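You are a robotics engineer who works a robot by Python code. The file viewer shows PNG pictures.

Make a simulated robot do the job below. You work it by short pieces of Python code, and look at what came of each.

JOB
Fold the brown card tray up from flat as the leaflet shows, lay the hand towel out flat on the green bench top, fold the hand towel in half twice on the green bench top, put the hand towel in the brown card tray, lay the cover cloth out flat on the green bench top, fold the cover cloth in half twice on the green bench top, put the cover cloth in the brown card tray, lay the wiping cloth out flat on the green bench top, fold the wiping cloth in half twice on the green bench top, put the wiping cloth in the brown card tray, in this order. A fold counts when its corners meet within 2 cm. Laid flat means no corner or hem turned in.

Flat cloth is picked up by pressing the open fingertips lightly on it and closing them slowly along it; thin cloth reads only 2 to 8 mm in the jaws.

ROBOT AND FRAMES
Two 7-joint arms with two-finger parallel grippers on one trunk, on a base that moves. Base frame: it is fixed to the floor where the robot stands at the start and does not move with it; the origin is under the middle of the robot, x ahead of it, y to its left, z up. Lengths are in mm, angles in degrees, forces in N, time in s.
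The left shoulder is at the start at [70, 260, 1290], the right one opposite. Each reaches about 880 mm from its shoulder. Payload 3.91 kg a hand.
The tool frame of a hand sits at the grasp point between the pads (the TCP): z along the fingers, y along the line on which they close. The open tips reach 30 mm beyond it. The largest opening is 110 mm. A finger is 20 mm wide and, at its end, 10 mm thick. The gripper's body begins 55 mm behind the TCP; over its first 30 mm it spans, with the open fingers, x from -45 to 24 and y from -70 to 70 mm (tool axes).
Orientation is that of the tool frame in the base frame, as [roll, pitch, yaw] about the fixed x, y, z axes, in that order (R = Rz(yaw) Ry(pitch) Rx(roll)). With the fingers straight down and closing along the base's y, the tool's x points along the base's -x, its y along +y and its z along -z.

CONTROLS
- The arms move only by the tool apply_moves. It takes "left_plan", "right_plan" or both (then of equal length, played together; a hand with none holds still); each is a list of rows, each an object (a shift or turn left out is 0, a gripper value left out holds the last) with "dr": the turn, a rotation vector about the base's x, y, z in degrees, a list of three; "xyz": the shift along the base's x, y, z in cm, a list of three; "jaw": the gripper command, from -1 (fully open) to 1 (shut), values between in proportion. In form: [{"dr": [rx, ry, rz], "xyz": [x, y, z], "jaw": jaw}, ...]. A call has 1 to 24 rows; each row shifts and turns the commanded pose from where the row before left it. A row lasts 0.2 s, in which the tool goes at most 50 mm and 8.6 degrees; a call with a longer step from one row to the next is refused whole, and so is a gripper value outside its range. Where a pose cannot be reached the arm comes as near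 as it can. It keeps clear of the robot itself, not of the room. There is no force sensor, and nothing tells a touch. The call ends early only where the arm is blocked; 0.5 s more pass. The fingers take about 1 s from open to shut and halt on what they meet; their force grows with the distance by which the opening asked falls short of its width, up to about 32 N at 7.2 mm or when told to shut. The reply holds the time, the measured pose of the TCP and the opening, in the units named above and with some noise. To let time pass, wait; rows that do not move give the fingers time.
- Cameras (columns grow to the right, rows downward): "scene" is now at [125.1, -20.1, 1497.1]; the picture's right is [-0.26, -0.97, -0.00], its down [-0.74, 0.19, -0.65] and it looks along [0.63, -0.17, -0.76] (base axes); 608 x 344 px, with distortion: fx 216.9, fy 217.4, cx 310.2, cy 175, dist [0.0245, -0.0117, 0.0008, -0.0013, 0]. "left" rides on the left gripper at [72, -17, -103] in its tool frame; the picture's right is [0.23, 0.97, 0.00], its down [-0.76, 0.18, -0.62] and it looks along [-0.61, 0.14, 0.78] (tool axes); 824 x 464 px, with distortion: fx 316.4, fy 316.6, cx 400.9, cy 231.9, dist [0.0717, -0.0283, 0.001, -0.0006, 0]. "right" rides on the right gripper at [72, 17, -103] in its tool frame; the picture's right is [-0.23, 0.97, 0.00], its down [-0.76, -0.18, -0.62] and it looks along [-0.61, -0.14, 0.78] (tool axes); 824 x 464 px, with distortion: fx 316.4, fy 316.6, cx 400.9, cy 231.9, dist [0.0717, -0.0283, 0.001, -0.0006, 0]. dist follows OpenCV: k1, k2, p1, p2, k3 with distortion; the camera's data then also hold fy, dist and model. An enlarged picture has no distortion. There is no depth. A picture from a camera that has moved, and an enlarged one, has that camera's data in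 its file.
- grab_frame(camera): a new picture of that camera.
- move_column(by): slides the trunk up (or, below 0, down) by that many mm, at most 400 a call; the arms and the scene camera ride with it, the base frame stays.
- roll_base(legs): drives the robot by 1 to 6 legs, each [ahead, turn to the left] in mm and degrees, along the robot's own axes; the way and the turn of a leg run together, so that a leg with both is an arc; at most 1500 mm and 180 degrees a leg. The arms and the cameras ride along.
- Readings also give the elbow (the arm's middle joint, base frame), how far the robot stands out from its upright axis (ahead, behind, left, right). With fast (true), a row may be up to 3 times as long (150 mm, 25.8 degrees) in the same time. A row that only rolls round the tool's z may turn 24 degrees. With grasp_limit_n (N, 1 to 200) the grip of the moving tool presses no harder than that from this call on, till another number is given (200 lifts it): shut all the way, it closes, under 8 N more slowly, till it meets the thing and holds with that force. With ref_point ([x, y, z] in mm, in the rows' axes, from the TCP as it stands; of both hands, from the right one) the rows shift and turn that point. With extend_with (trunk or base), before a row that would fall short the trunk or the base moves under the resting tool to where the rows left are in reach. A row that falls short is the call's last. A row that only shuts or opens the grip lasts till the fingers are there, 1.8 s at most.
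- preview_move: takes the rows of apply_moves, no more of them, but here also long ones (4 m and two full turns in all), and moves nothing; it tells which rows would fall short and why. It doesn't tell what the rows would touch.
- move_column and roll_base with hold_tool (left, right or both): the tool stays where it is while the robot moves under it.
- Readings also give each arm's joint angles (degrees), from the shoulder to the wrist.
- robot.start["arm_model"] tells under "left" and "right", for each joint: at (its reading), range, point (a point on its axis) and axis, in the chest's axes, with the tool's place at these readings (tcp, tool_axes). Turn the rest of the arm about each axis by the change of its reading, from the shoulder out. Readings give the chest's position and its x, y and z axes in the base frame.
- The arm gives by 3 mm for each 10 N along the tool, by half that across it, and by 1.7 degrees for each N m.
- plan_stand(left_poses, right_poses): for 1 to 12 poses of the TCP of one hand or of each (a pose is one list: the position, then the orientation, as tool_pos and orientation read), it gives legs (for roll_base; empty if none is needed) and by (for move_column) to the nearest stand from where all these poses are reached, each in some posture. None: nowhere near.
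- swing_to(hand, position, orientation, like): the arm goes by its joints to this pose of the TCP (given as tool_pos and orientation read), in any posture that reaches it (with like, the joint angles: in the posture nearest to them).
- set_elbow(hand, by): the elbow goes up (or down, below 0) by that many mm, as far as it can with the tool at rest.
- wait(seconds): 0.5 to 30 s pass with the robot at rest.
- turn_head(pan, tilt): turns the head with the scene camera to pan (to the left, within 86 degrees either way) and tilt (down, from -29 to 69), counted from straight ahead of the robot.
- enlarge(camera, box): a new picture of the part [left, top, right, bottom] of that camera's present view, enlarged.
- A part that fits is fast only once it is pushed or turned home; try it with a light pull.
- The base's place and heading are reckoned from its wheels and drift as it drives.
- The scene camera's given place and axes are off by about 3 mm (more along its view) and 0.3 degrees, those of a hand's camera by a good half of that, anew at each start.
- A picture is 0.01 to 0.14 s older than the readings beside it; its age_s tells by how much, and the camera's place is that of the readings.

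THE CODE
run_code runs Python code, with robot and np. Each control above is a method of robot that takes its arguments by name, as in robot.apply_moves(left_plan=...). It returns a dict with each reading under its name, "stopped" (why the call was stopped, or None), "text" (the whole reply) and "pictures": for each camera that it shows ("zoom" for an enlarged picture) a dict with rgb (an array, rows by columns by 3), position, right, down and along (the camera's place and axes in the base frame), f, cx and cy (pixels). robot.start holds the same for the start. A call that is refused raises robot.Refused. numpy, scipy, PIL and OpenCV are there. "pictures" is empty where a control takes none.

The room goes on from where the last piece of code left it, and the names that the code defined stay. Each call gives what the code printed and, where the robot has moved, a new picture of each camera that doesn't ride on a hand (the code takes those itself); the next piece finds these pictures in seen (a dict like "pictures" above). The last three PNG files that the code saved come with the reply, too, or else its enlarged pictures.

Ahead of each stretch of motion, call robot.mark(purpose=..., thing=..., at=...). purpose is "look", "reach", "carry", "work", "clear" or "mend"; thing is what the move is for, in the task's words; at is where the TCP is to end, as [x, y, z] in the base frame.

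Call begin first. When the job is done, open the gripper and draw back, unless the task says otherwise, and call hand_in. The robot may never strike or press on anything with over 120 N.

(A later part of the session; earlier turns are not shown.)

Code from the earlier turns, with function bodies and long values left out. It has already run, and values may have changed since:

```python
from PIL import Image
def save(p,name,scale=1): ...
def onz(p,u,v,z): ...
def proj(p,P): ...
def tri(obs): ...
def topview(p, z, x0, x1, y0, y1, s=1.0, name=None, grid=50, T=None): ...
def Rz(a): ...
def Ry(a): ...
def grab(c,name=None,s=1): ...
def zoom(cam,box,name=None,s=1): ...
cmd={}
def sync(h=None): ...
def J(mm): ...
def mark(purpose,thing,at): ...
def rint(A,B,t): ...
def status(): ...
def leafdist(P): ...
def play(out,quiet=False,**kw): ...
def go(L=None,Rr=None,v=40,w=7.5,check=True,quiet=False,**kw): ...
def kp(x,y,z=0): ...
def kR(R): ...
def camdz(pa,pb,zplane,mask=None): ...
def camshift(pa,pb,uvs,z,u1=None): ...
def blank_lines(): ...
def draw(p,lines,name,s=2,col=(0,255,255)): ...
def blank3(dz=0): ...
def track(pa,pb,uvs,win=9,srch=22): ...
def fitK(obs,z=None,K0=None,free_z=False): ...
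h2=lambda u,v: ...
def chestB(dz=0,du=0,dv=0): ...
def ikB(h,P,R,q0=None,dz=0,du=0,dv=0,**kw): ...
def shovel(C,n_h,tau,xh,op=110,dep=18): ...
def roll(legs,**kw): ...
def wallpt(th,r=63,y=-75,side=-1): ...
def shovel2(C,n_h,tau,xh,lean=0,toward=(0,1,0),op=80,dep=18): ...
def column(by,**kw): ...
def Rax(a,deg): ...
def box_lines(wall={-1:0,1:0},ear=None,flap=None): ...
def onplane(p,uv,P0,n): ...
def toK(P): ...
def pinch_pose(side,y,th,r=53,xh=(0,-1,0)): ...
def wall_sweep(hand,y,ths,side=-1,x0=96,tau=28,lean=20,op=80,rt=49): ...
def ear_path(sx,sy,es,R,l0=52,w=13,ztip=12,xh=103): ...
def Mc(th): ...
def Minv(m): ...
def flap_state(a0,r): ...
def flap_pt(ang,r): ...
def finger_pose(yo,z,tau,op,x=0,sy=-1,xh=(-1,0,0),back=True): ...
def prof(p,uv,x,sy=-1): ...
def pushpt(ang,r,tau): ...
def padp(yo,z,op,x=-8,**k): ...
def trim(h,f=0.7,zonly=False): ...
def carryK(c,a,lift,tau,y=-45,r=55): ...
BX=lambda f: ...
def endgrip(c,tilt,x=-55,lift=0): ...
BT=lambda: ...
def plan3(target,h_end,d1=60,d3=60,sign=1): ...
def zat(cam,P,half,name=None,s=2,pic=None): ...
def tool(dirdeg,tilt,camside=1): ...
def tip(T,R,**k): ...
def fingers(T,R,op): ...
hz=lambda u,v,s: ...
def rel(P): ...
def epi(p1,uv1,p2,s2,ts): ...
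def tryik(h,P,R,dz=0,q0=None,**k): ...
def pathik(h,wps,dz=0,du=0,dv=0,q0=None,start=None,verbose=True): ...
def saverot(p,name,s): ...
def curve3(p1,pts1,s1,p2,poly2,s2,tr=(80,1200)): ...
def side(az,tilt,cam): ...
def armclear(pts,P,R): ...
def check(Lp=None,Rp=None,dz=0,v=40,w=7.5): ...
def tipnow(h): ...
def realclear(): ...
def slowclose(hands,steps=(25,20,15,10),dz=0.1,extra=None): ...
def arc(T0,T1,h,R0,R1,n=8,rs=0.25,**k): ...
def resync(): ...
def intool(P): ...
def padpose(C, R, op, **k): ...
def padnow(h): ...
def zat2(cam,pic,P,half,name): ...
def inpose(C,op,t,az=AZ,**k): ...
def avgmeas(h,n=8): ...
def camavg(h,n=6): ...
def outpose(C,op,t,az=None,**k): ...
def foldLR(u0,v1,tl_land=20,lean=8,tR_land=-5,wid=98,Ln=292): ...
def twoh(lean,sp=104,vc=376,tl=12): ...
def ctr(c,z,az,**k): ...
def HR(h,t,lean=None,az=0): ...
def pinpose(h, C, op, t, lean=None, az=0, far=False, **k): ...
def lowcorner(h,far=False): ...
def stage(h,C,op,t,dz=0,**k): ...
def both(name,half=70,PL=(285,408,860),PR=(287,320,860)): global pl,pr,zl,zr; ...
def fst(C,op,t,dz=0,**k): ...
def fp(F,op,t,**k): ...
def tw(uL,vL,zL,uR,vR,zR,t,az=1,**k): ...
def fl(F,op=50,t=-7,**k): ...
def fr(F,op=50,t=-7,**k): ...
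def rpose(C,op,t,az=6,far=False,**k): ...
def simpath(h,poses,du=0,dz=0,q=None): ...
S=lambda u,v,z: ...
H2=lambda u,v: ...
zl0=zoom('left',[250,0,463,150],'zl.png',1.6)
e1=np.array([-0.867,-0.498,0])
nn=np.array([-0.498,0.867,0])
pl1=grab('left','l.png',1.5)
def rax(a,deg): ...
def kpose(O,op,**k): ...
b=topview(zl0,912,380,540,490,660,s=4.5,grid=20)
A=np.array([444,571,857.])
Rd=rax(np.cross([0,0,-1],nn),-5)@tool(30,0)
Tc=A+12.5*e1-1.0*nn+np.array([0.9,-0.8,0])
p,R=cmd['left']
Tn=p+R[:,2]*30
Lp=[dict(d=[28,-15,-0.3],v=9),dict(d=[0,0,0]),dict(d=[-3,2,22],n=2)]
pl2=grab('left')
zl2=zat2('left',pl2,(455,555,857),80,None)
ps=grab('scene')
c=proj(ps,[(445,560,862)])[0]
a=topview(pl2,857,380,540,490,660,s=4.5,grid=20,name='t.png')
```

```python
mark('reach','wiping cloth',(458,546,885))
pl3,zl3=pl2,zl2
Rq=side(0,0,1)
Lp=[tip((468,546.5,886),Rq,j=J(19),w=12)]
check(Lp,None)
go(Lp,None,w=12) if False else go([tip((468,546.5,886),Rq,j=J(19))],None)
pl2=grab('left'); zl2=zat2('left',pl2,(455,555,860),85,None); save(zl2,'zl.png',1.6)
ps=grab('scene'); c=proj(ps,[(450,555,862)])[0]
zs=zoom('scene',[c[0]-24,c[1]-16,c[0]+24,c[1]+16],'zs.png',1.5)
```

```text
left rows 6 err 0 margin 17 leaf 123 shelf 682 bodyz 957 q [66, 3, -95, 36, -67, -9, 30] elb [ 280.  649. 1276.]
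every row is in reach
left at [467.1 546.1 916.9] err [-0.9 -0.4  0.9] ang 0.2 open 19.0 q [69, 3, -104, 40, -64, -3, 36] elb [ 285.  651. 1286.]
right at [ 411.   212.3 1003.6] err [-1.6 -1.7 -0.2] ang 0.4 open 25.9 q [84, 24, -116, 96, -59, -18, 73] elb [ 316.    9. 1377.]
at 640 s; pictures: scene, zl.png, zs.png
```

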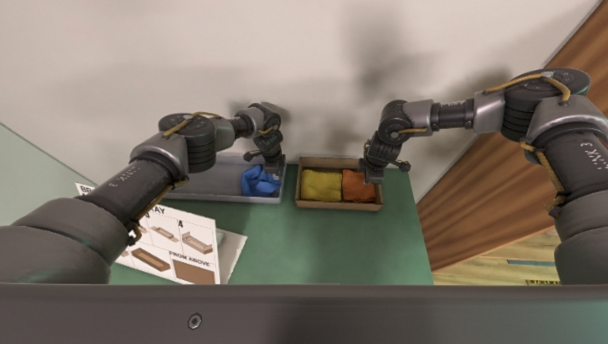

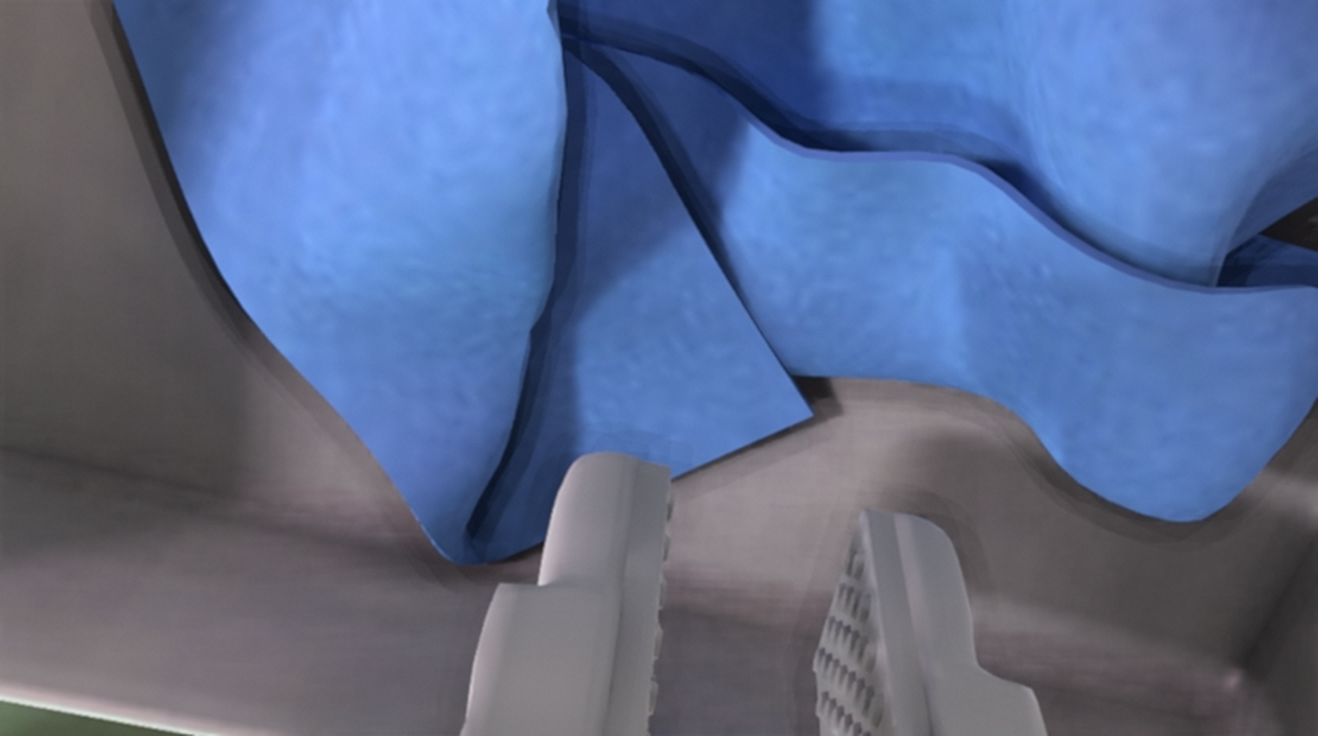

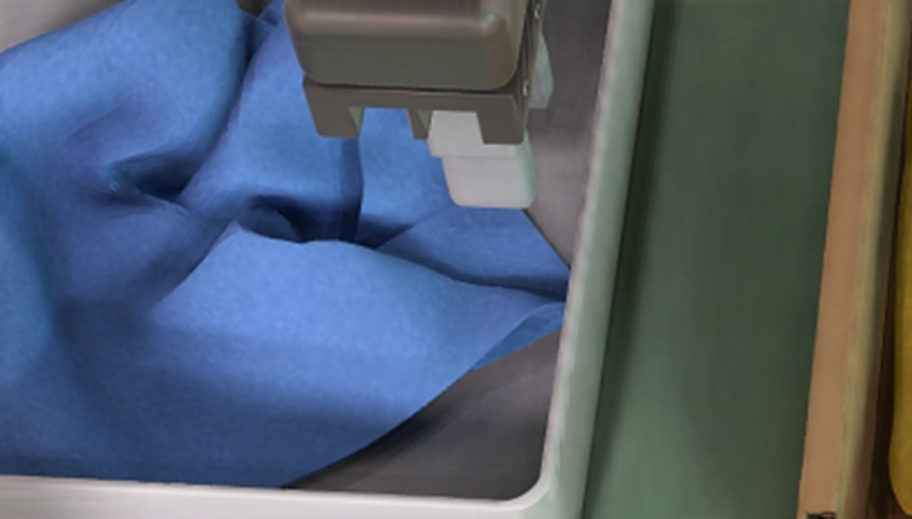

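```python
X,e=tri([(zl3,*hz(795,266,1.6)),(zl2,*hz(812,415,1.6))]); print(X.round(1),e)
for q in [(530,330),(520,400),(555,240),(470,540)]: print(q,[onz(zl2,*hz(*q,1.6),z).round(1) for z in (865,875)])
for q in [(790,375),(850,378),(920,383)]: print(q,onz(zl2,*hz(*q,1.6),857).round(1))
draw(zl2,fingers(np.array([459.5,547,857]),Rq,36),'d1.png',1.6)
a=topview(zl2,860,400,520,500,620,s=6,grid=10,name='t.png')
```

```text
[474.5 553.4 861.5] [0.2, 0.2]
(530, 330) [array([440.6, 557.7, 865. ]), array([441.3, 561.7, 875. ])]
(520, 400) [array([440.5, 549.2, 865. ]), array([441.2, 553.8, 875. ])]
(555, 240) [array([441.9, 568.1, 865. ]), array([442.6, 571.5, 875. ])]
(470, 540) [array([436.7, 529.6, 865. ]), array([437.7, 535.5, 875. ])]
(790, 375) [471.2 556.  857. ]
(850, 378) [478.4 557.3 857. ]
(920, 383) [486.8 558.6 857. ]
at 640 s; pictures: d1.png, t.png
```

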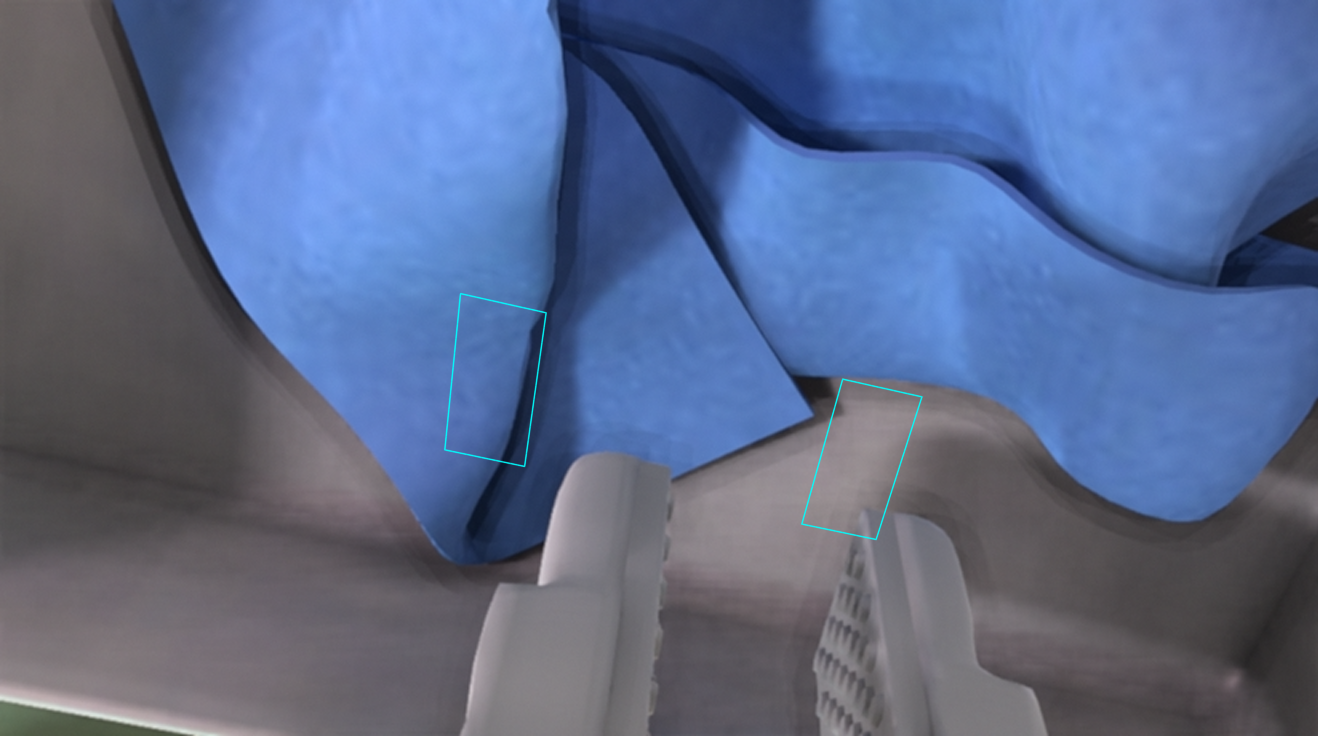

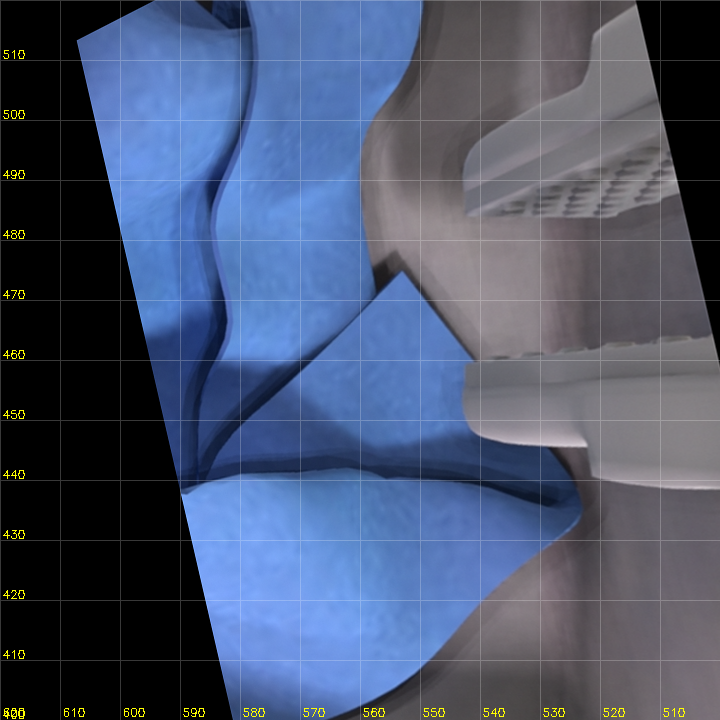

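```python
Rq=side(0,1.5,1)
def qpose(Iu,op,z,v=547.3,**k):
    k.setdefault('j',J(op)); return tip((Iu+op/2+0.9,v,z),Rq,**k)
Lp=[qpose(453,25,872),qpose(453,25,859.5),qpose(447,31,859),qpose(440.5,37.5,858.5,n=2),qpose(440.5,37.5,853.3,n=2)]
go(Lp,None,check=False)
pl2=grab('left'); zl2=zat2('left',pl2,(457,552,860),80,None); save(zl2,'zl.png',1.6)
ps=grab('scene'); c=proj(ps,[(450,555,862)])[0]
zs=zoom('scene',[c[0]-24,c[1]-16,c[0]+24,c[1]+16],'zs.png',1.5)
```

```text
left at [459.3 548.  886.5] err [-0.   0.7  3.2] ang 0.3 open 36.8 q [66, 3, -105, 37, -60, -4, 34] elb [ 278.  647. 1265.]
right at [ 409.4  211.6 1003.6] err [-3.2 -2.4 -0.2] ang 0.4 open 25.9 q [84, 24, -116, 96, -59, -18, 73] elb [ 316.    9. 1377.]
at 642 s; pictures: scene, zl.png, zs.png
```

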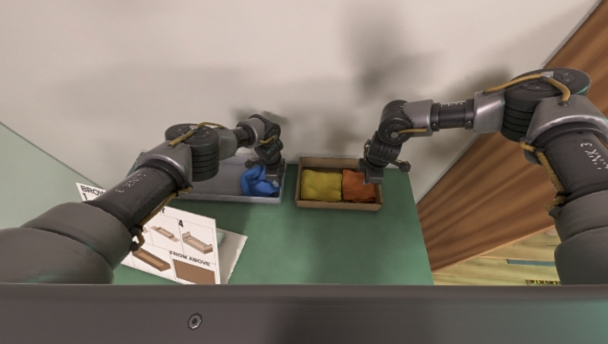

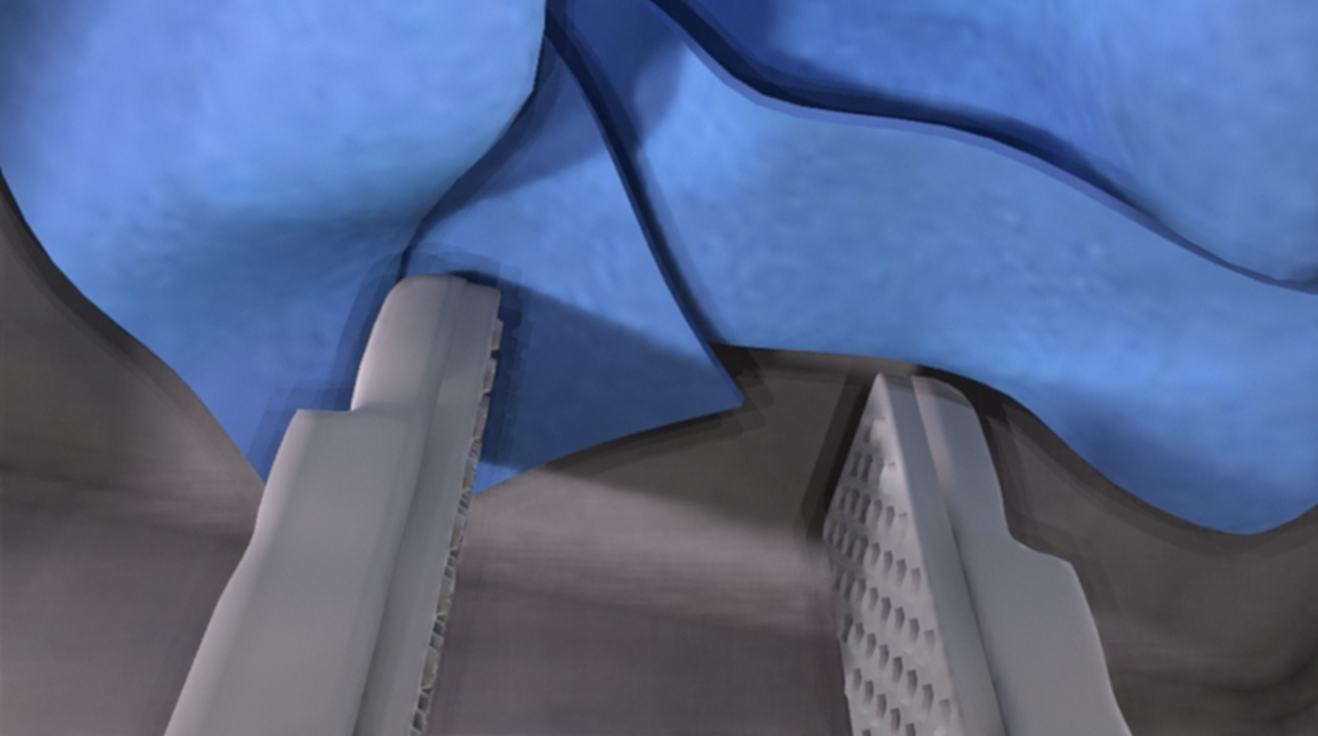

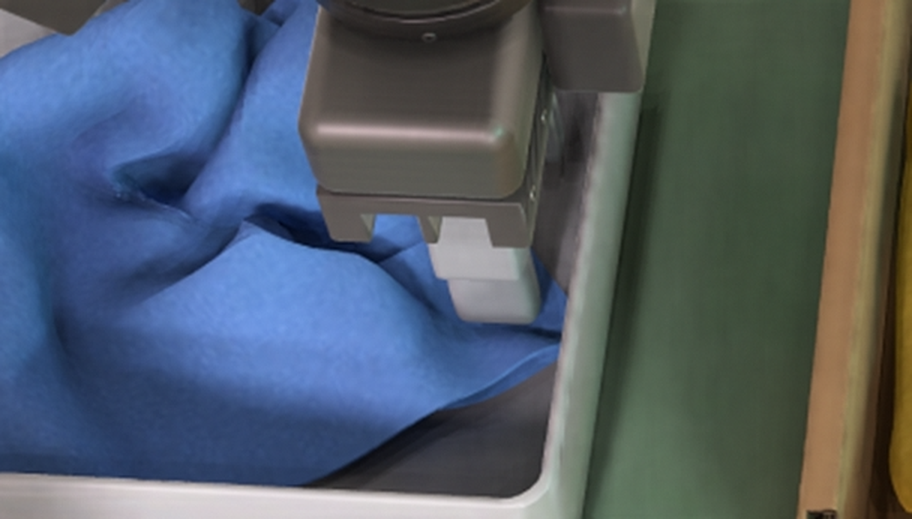

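```python
Lp=[qpose(440.5,o,853.3) for o in (32,27,23,19)]+[qpose(440.5,15,853.3,n=2)]
go(Lp,None,check=False)
pl2=grab('left'); zl2=zat2('left',pl2,(452,552,860),70,None); save(zl2,'zl.png',1.6)
```

```text
left at [448.9 546.8 886.6] err [ 0.8 -0.5  3.3] ang 0.3 open 13.8 q [66, 5, -106, 46, -59, -6, 40] elb [ 279.  664. 1273.]
right at [ 411.   211.8 1003.9] err [-1.6 -2.2  0.1] ang 0.4 open 25.9 q [84, 24, -116, 96, -59, -18, 73] elb [ 316.    9. 1377.]
at 643 s; pictures: scene, zl.png
```

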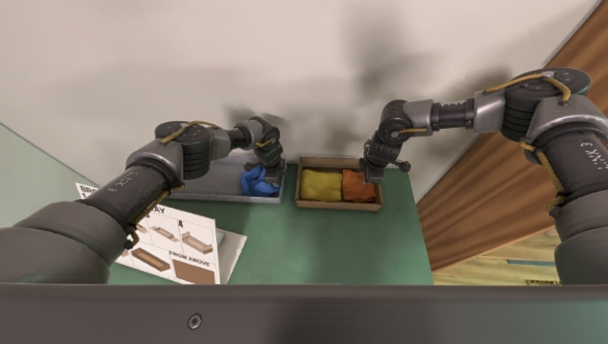

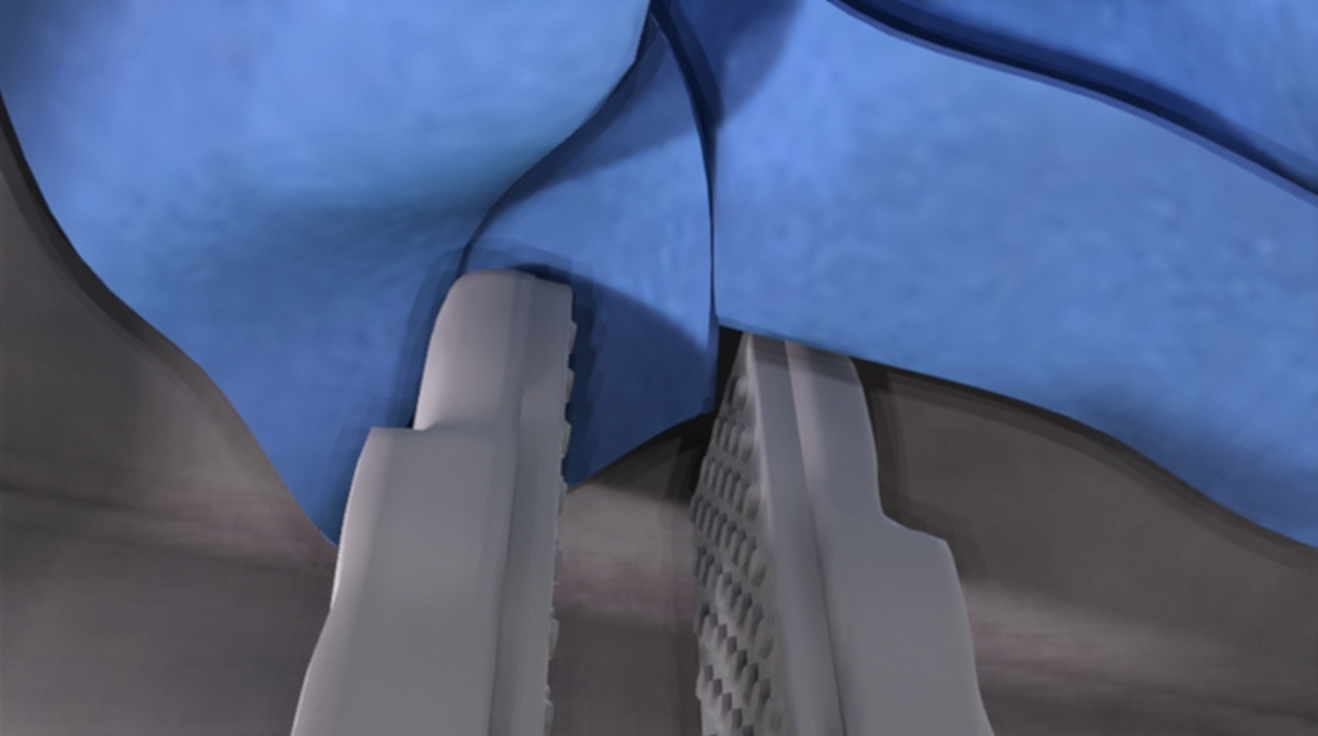

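```python
Lp=[qpose(440.5,11,853.5),qpose(440.5,7,853.8),qpose(440.5,3,854.3,j=1,n=3)]
go(Lp,None,check=False)
pl2=grab('left'); zl2=zat2('left',pl2,(445,552,860),60,None); save(zl2,'zl0.png',1.3)
go([dict(d=[-2,6,30],v=15)],None,check=False)
pl2=grab('left'); zl2=zat2('left',pl2,tipnow('left'),90,None); save(zl2,'zl.png',1.3)
ps=grab('scene'); c=proj(ps,[(445,560,875)])[0]
zs=zoom('scene',[c[0]-30,c[1]-20,c[0]+30,c[1]+20],'zs.png',1.5)
```

```text
left at [443.3 547.2 887. ] err [ 1.1 -0.1  2.7] ang 0.3 open 2.0 q [66, 7, -106, 49, -59, -7, 41] elb [ 277.  675. 1268.]
right at [ 410.9  211.8 1004. ] err [-1.7 -2.2  0.2] ang 0.4 open 25.9 q [84, 24, -116, 96, -59, -18, 73] elb [ 316.    9. 1377.]
left at [440.1 553.8 915.2] err [0.  0.5 0.9] ang 0.3 open 1.9 q [69, 10, -104, 57, -63, -9, 44] elb [ 281.  698. 1286.]
right at [ 411.3  212.1 1004. ] err [-1.3 -1.9  0.2] ang 0.4 open 25.9 q [84, 24, -116, 96, -59, -18, 73] elb [ 316.    9. 1377.]
at 646 s; pictures: scene, zl0.png, zl.png, zs.png
```

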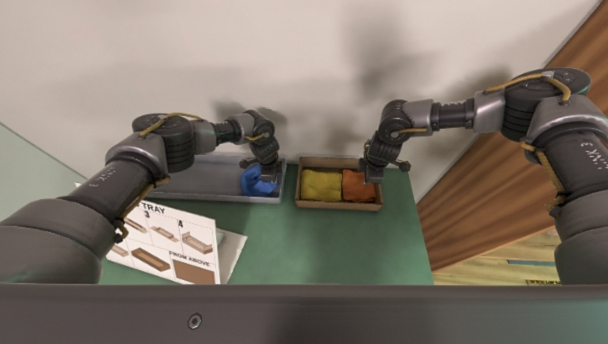

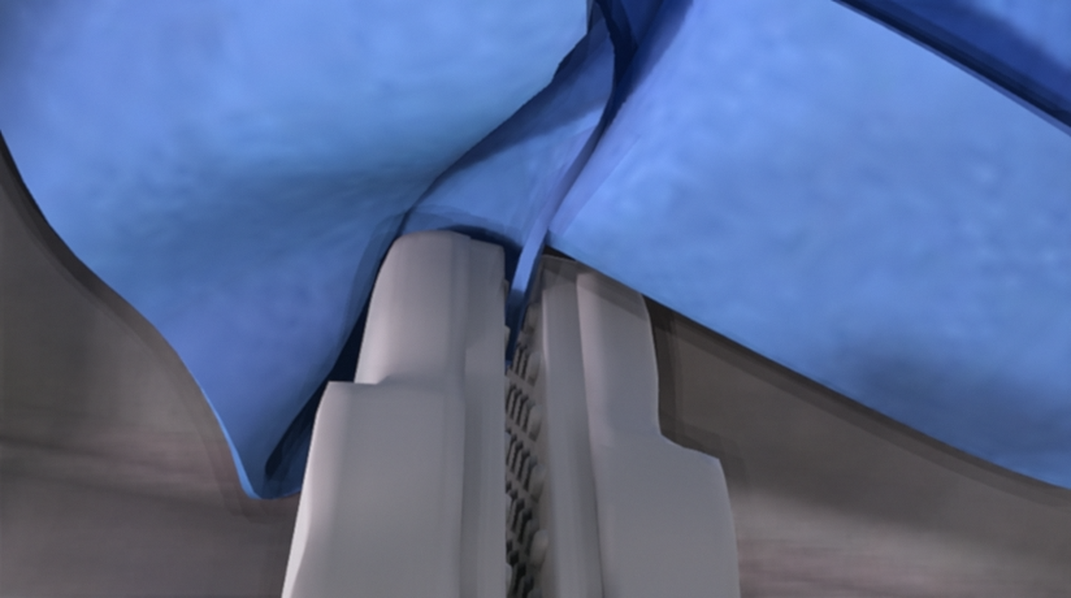

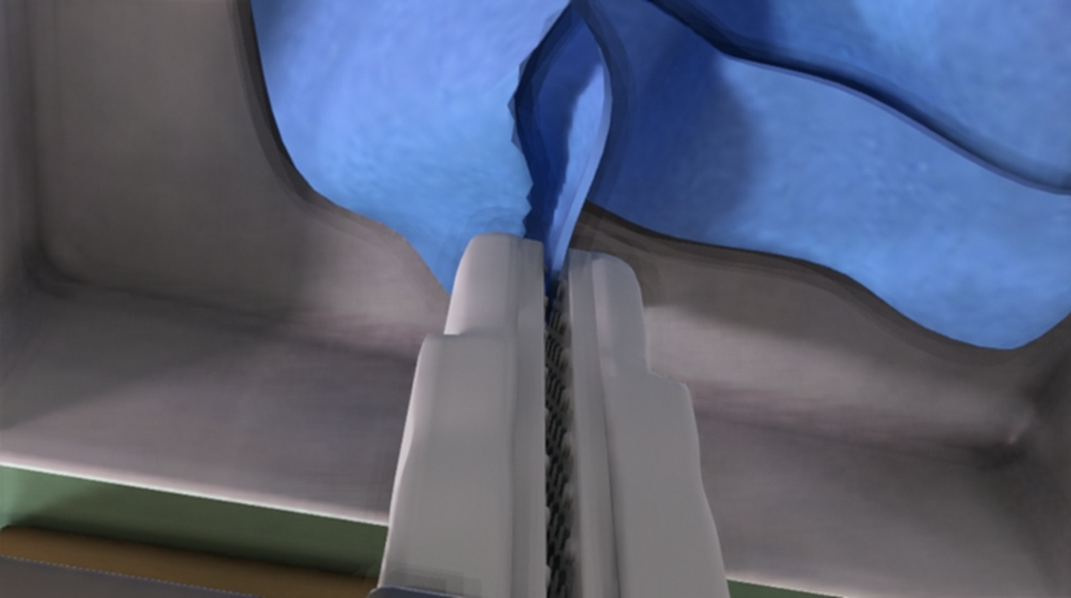

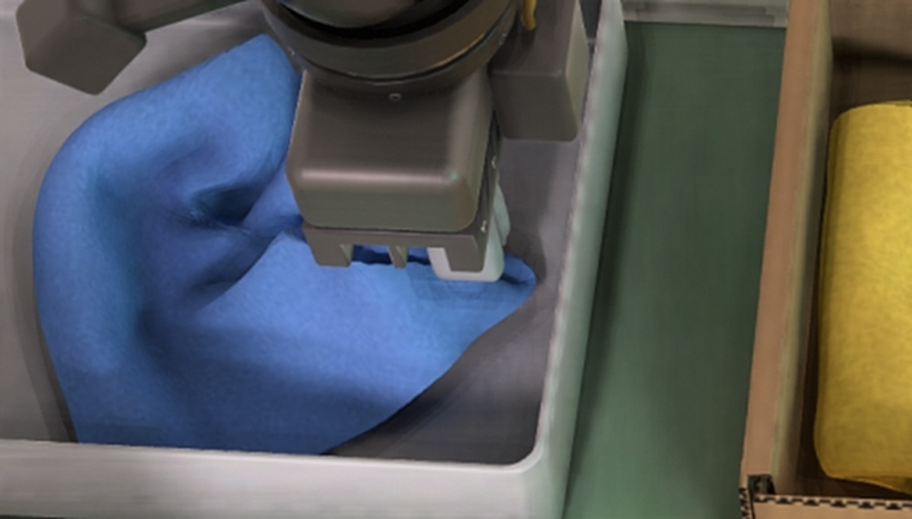

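```python
for name,Rs in [('side',[side(0,8,1),side(0,30,1),side(0,50,1),side(-10,55,1)]),
                ('tool',[Rz(-8)@side(0,8,1),rint(side(0,30,1),tool(0,30),.5),tool(0,55),tool(-10,60)]),
                ('inw',[tool(-90,8,-1),Ry(-15)@tool(-90,20,-1),Ry(-35)@tool(-90,30,-1),Ry(-40)@tool(-90,35,-1)])]:
    Lp=[tip((432,575,980),Rs[0]),tip((430,585,1150),Rs[1]),tip((425,575,1340),Rs[2]),tip((390,490,1350),Rs[3])]
    print(name); check(Lp,None)
```

```text
side
left rows 16 err 0 margin 4 leaf 142 shelf 642 bodyz 997 q [135, 9, -116, 140, -69, -33, 118] elb [ 208.  688. 1690.]
every row is in reach
tool
left rows 19 err 0 margin 2 leaf 140 shelf 633 bodyz 996 q [137, 3, -121, 142, -71, -41, 38] elb [ 204.  651. 1697.]
every row is in reach
inw
left rows 16 err 0 margin 13 leaf 142 shelf 692 bodyz 999 q [106, 43, -85, 131, -55, -14, 74] elb [ 209.  892. 1517.]
every row is in reach
at 646 s; pictures: scene
```

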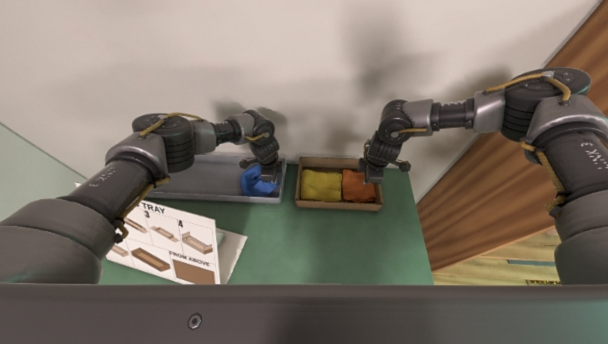

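```python
mark('carry','wiping cloth',(415,585,1360))
Rs=[tool(-90,8,-1),Ry(-10)@tool(-90,22,-1),Ry(-25)@tool(-90,42,-1)]
Lp=[tip((434,575,980),Rs[0],v=30),tip((434,585,1150),Rs[1]),tip((428,568,1340),Rs[2])]
check(Lp,None)
go(Lp,None)
ps=grab('scene','s.png',2)
```

```text
left rows 14 err 0 margin 17 leaf 138 shelf 699 bodyz 991 q [101, 52, -83, 111, -53, 14, 58] elb [ 174.  934. 1483.]
every row is in reach
left at [ 417.6  587.5 1359.1] err [-0.9 -0.5 -1.1] ang 0.3 open 1.9 q [93, 50, -70, 111, -62, 13, 56] elb [ 184.  931. 1452.]
right at [ 411.1  212.2 1004. ] err [-1.5 -1.8  0.2] ang 0.3 open 25.9 q [84, 24, -115, 97, -60, -18, 73] elb [ 316.    7. 1379.]
at 649 s; pictures: scene, s.png
```

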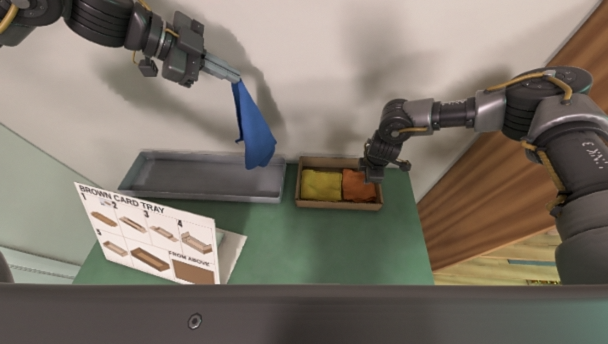

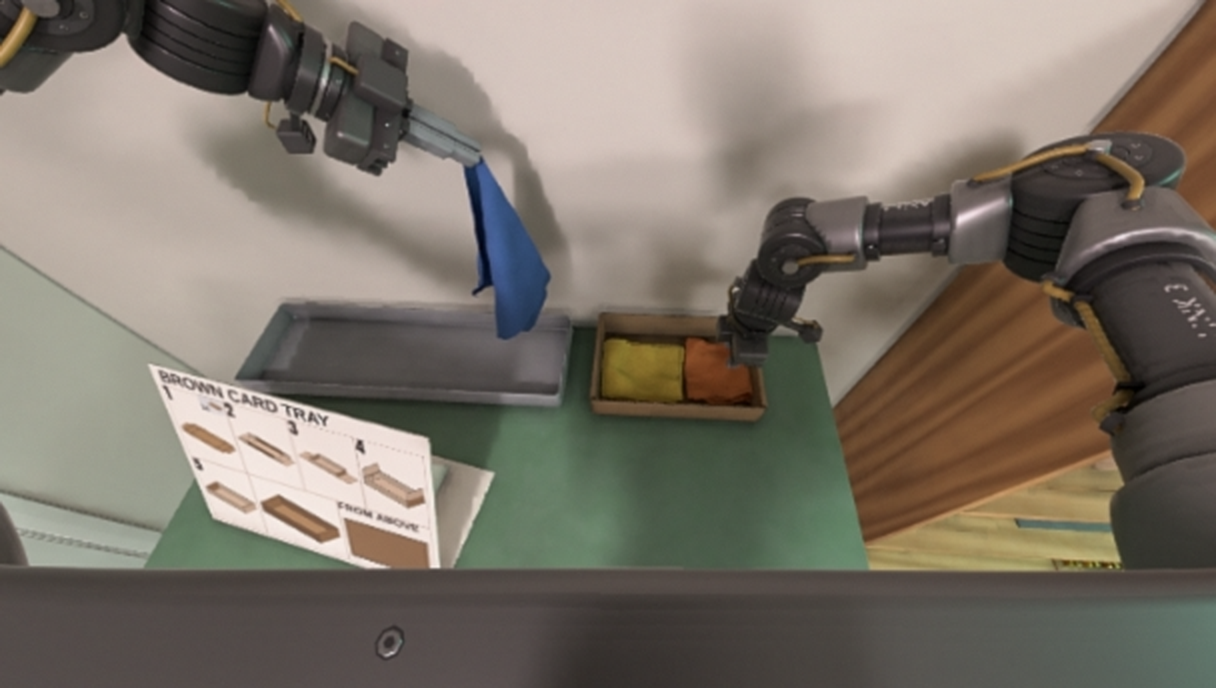

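```python
zs=zoom('scene',[180,70,340,180],'zs.png',2)
pl2=grab('left','l.png',1.3)
T=tipnow('left'); print(T)
for z in range(1340,880,-50): print(z,proj(zs,[(T[0],T[1],z)])[0]*2)
```

```text
[ 428.  568. 1340.]
1340 [459.6  49.6]
1290 [496.7 170.4]
1240 [528.3 273.1]
1190 [555.5 361.7]
1140 [579.2 438.7]
1090 [600.  506.4]
1040 [618.4 566.3]
990 [634.8 619.7]
940 [649.5 667.7]
890 [662.8 710.9]
at 653 s; pictures: zs.png, l.png
```

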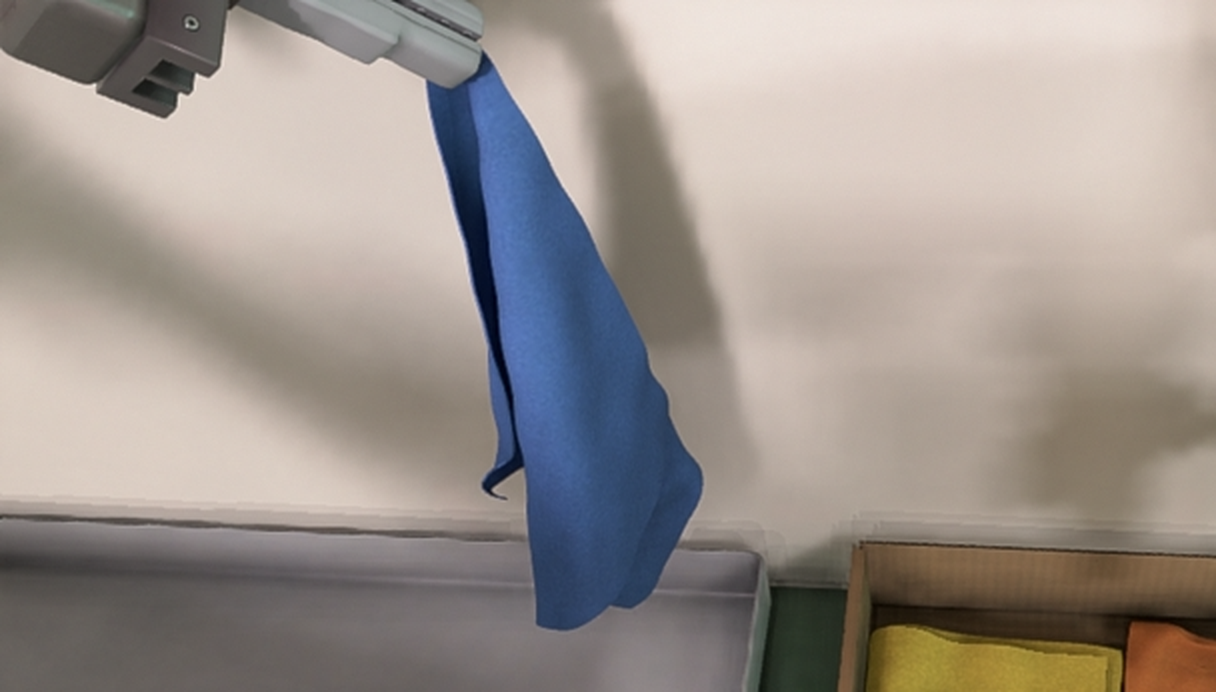

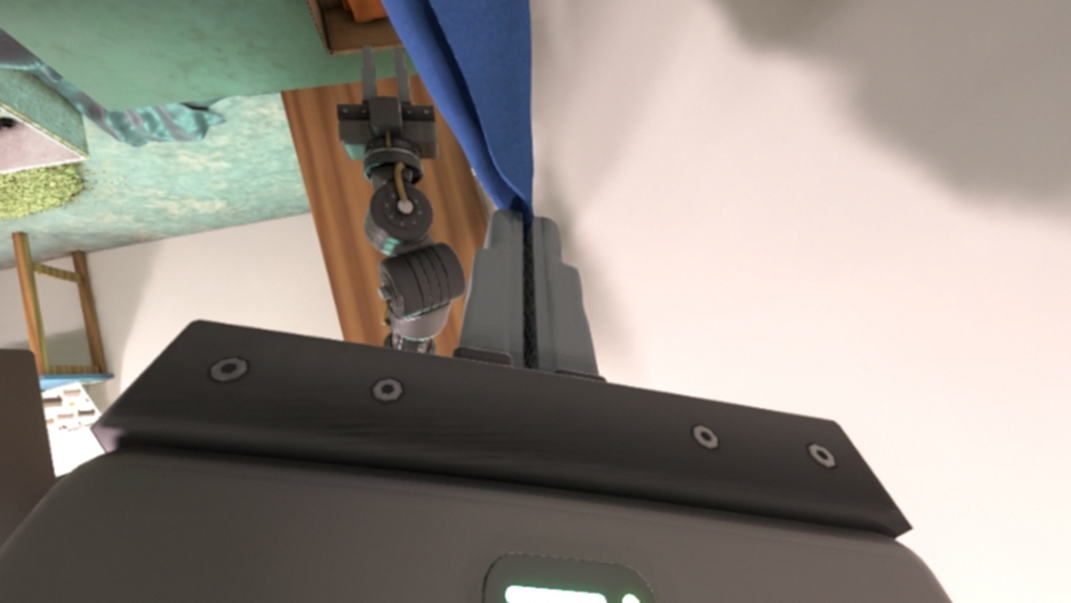

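```python
mark('carry','wiping cloth',(270,480,1350))
RL1=Ry(-20)@tool(-90,42,-1)
Lp=[tip((395,470,1330),RL1,v=30)]
check(Lp,None)
go(Lp,None)
roll([[-120,0]]); sync(); status(); realclear()
ps=grab('scene','s.png',2)
```

```text
left rows 4 err 0 margin 23 leaf 278 shelf 683 bodyz 1350 q [98, 40, -77, 117, -58, 6, 74] elb [ 229.  878. 1476.]
every row is in reach
left at [ 388.8  487.8 1352.2] err [ 1.4 -2.3  1.3] ang 0.3 open 1.9 q [93, 39, -71, 116, -62, 5, 73] elb [ 234.  877. 1460.]
right at [ 411.5  211.4 1003.4] err [-1.1 -2.6 -0.4] ang 0.4 open 25.9 q [84, 24, -116, 96, -59, -18, 73] elb [ 314.   10. 1376.]
None [184.2, 45.5, -11.5] [-254.4  377.1 1432.5]
left at [ 258.1  482.8 1355.5] err [0. 0. 0.] ang 0.0 open 1.9 q [93, 39, -71, 116, -62, 5, 73] elb [ 112.  870. 1459.]
right at [ 281.4  206.1 1006.7] err [0. 0. 0.] ang 0.0 open 25.9 q [84, 24, -116, 96, -59, -18, 73] elb [ 190.    7. 1378.]
left leaf/shelf/bodyz [ 257.  676. 1354.]
right leaf/shelf/bodyz [ 384.  131. 1048.]
at 657 s; pictures: scene, s.png
```

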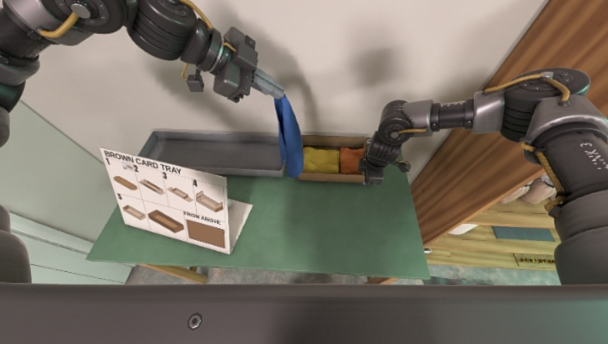

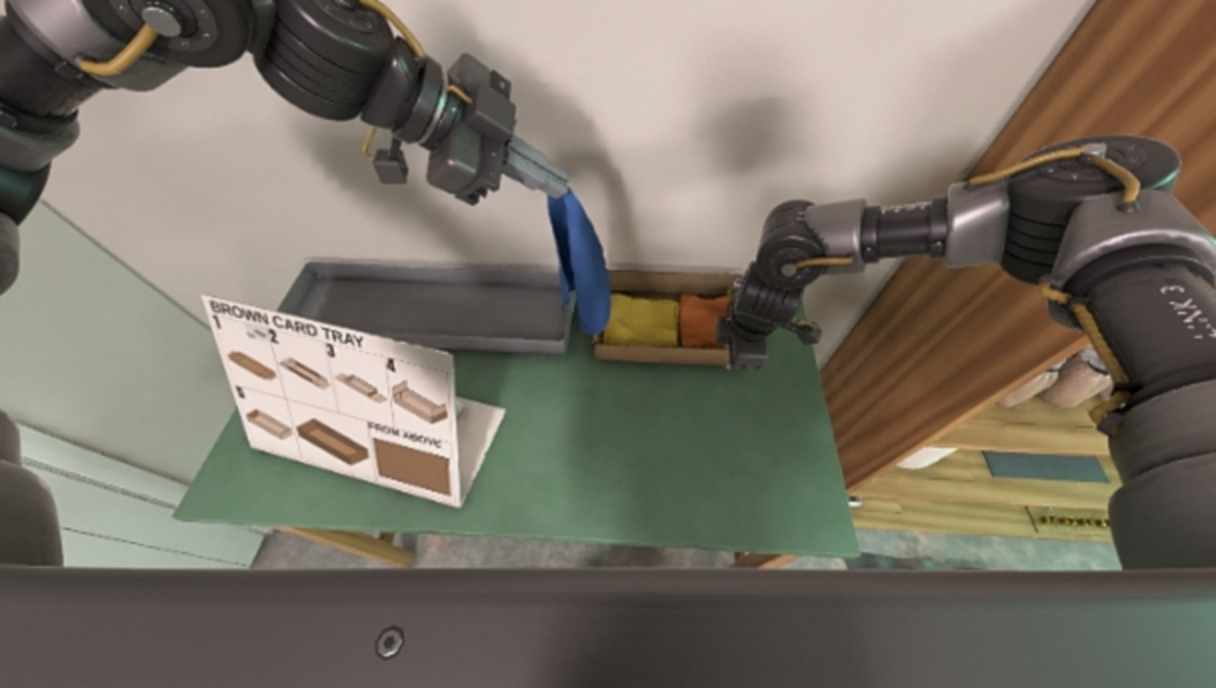

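```python
zs=zoom('scene',[235,85,345,175],'zs.png',2.2)
T=tipnow('left'); print(T)
for z in range(1330,930,-50): print(z,proj(zs,[(T[0],T[1],z)])[0]*2.2)
for az in (50,70,85):
    d=np.array([np.cos(np.radians(az)),np.sin(np.radians(az)),0])
    Rp=[tip((260,240,1020),rint(cmd['right'][1],tool(az,80,-1),.4)),tip(np.array([275,455,1085])-d*130,tool(az,80,-1),j=J(50)),tip(np.array([275,455,1085]),tool(az,80,-1))]
    print(az); check(None,Rp)
```

```text
[ 265.9  462.8 1334.6]
1330 [587.9  91. ]
1280 [608.6 244.5]
1230 [626.1 374.7]
1180 [641.1 486.5]
1130 [654.1 583.5]
1080 [665.6 668.5]
1030 [675.7 743.7]
980 [684.7 810.5]
50
right rows 16 err 0 margin 21 leaf 194 shelf 60 bodyz 1013 q [31, 24, -74, 105, 14, -24, 35] elb [  24.    1. 1131.]
every row is in reach
70
right rows 16 err 0 margin 27 leaf 198 shelf 58 bodyz 1013 q [41, 29, -74, 97, -6, -1, 47] elb [  66.  -24. 1176.]
every row is in reach
85
right rows 16 err 0 margin 27 leaf 198 shelf 58 bodyz 1013 q [47, 27, -74, 87, -18, 18, 46] elb [  96.  -12. 1201.]
every row is in reach
at 662 s; pictures: scene, zs.png
```

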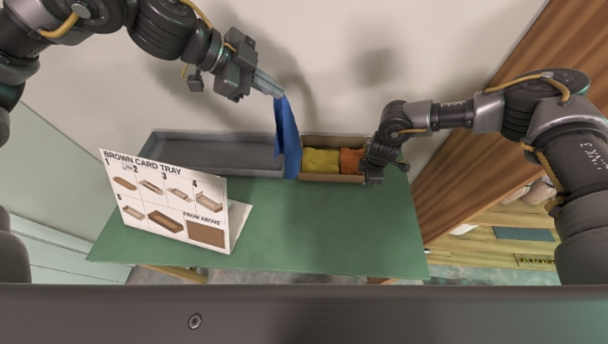

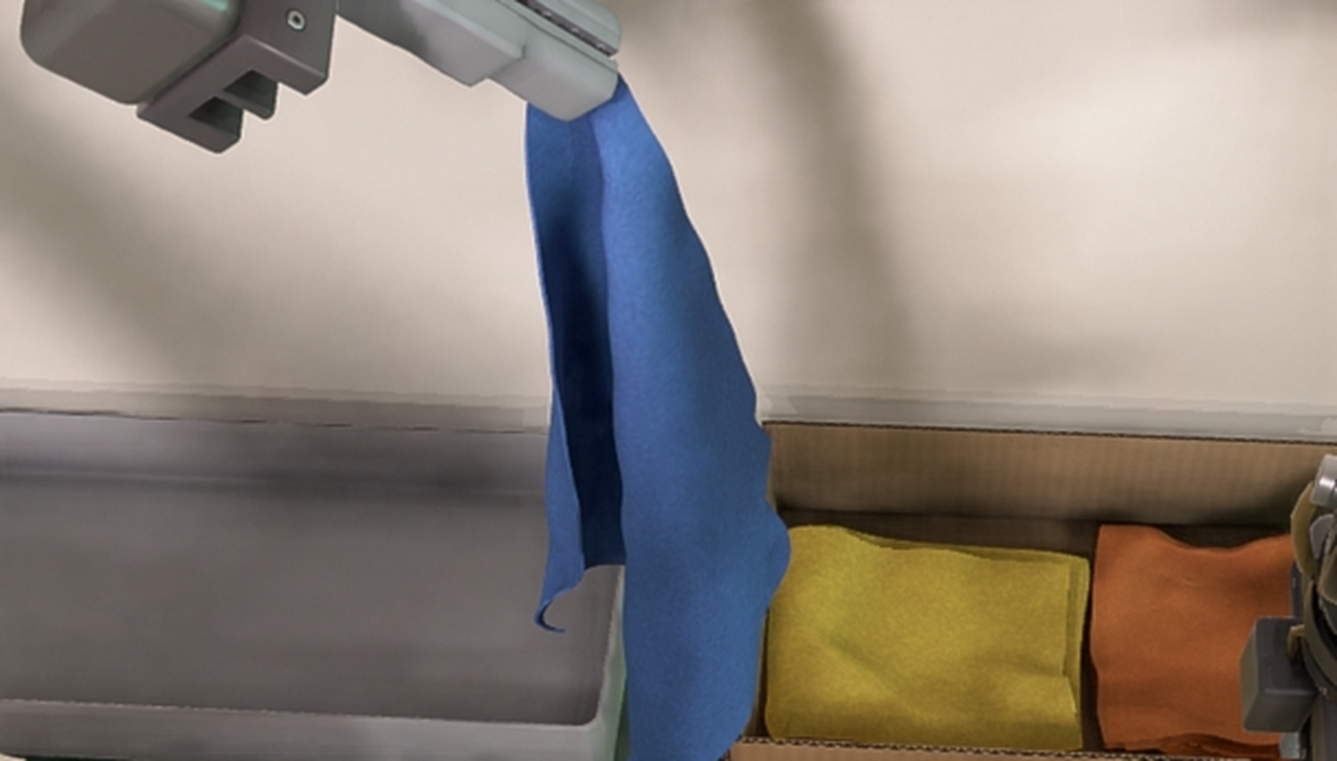

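```python
mark('reach','wiping cloth',(275,425,1090))
RR1=tool(75,82,-1)
Rp=[tip((255,275,1030),rint(cmd['right'][1],RR1,.4)),tip((255,335,1090),RR1,j=J(45))]
check(None,Rp)
```

```text
right rows 12 err 0 margin 27 leaf 305 shelf 62 bodyz 1013 q [40, 45, -75, 102, -6, 16, 48] elb [  30. -118. 1218.]
every row is in reach
at 663 s; pictures: scene
```

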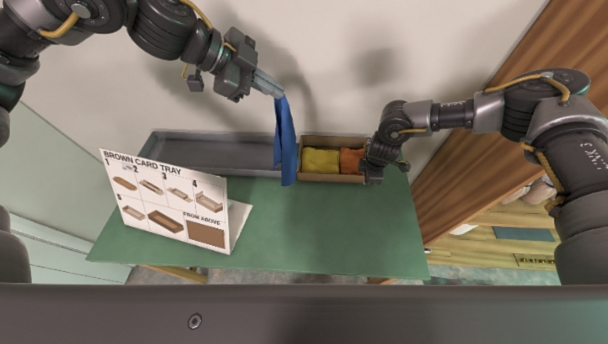

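```python
go(None,Rp); realclear()
pr=grab('right','r.png',1.5)
ps=grab('scene'); zs=zoom('scene',[235,85,365,205],'zs.png',2.0)
```

```text
left at [ 265.   483.7 1351.5] err [ 7.   0.9 -4. ] ang 0.3 open 1.9 q [93, 39, -71, 116, -62, 5, 73] elb [ 112.  870. 1459.]
right at [ 249.8  305.8 1091.2] err [ 2.5 -0.5 -3. ] ang 0.4 open 44.7 q [52, 46, -95, 102, 9, 15, 54] elb [  68. -123. 1256.]
left leaf/shelf/bodyz [ 253.  677. 1350.]
right leaf/shelf/bodyz [ 306.   93. 1011.]
at 670 s; pictures: scene, r.png, zs.png
```

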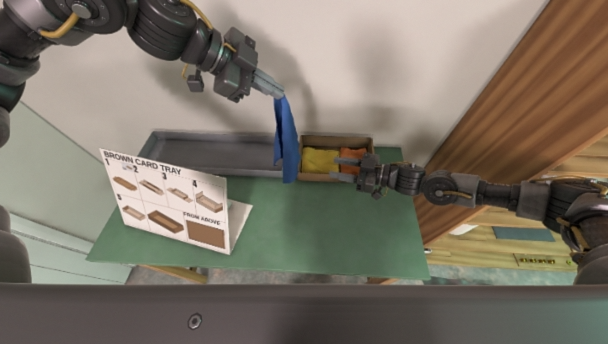

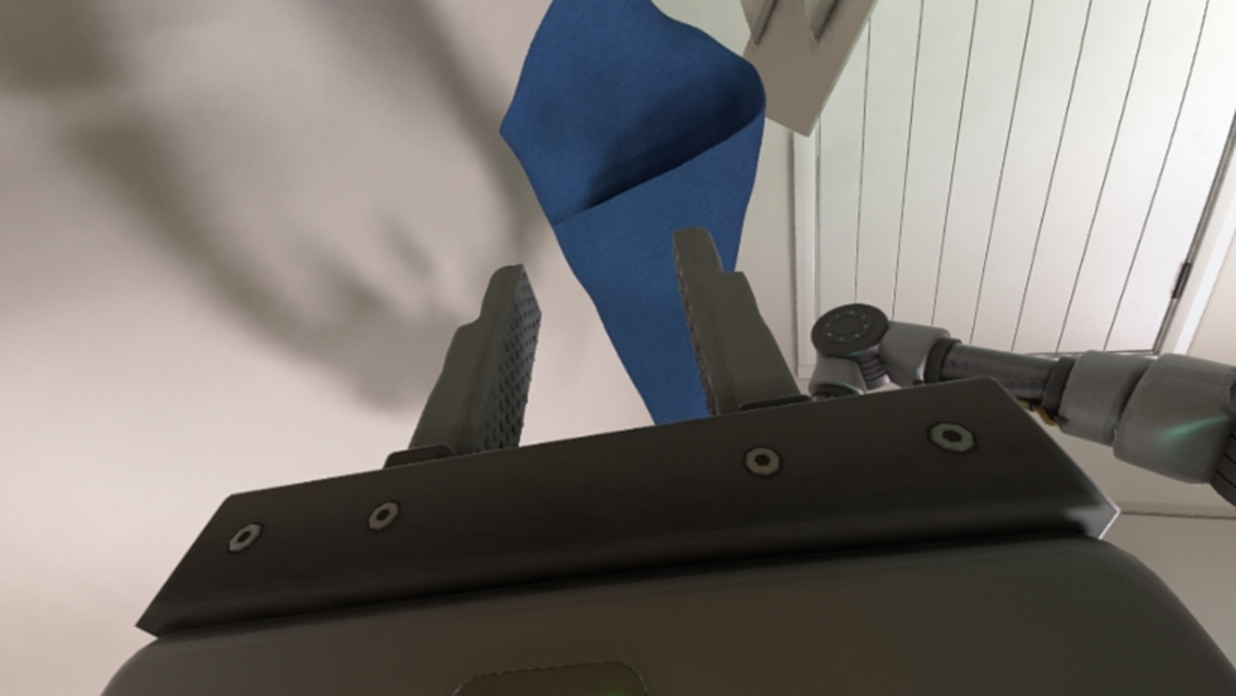

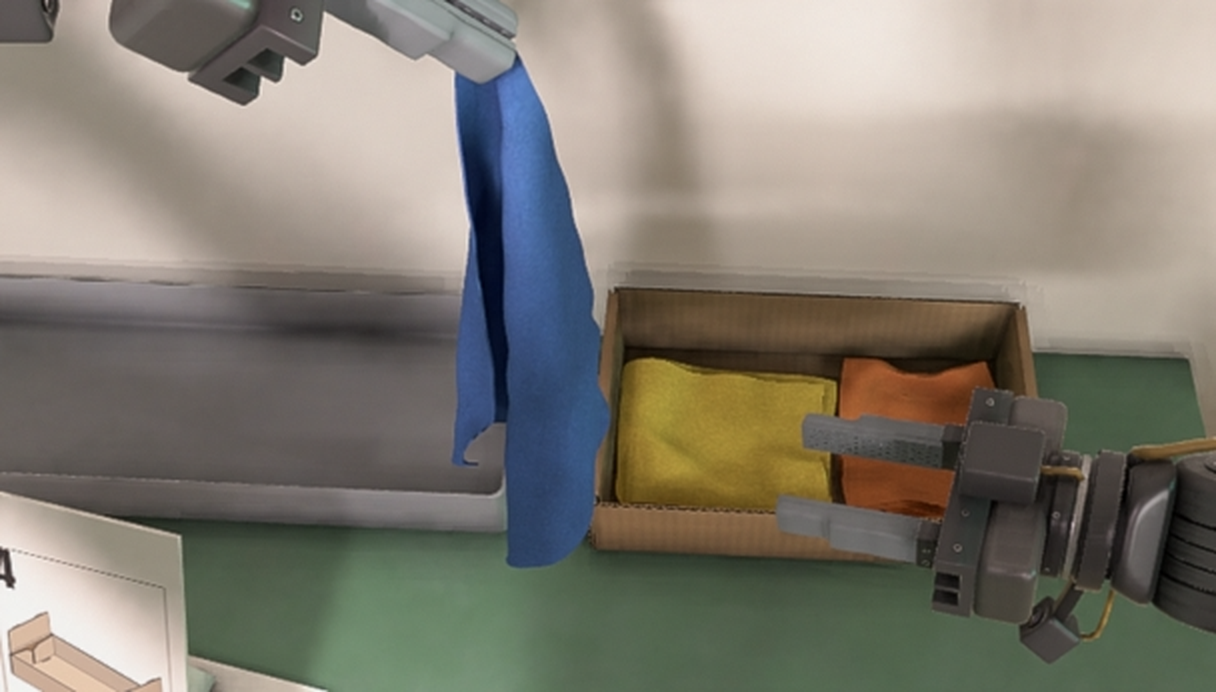

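```python
sync()
pr=grab('right')
zr=zoom('right',[290,0,560,290],None)
Image.fromarray(zr['rgb'][::-1,::-1]).resize((zr['rgb'].shape[1]*2,zr['rgb'].shape[0]*2),Image.BICUBIC).save('zr.png')
zr2=zoom('right',[320,90,440,200],None)
g=np.clip((zr2['rgb']/255.)**0.6*255,0,255).astype('u1')
Image.fromarray(g[::-1,::-1]).resize((g.shape[1]*2,g.shape[0]*2),Image.BICUBIC).save('zr2.png')
print(zr['rgb'].shape,zr2['rgb'].shape)
pl=grab('left','l.png',1.2)
```

```text
(460, 824, 3) (460, 824, 3)
at 670 s; pictures: zr.png, zr2.png, l.png
```

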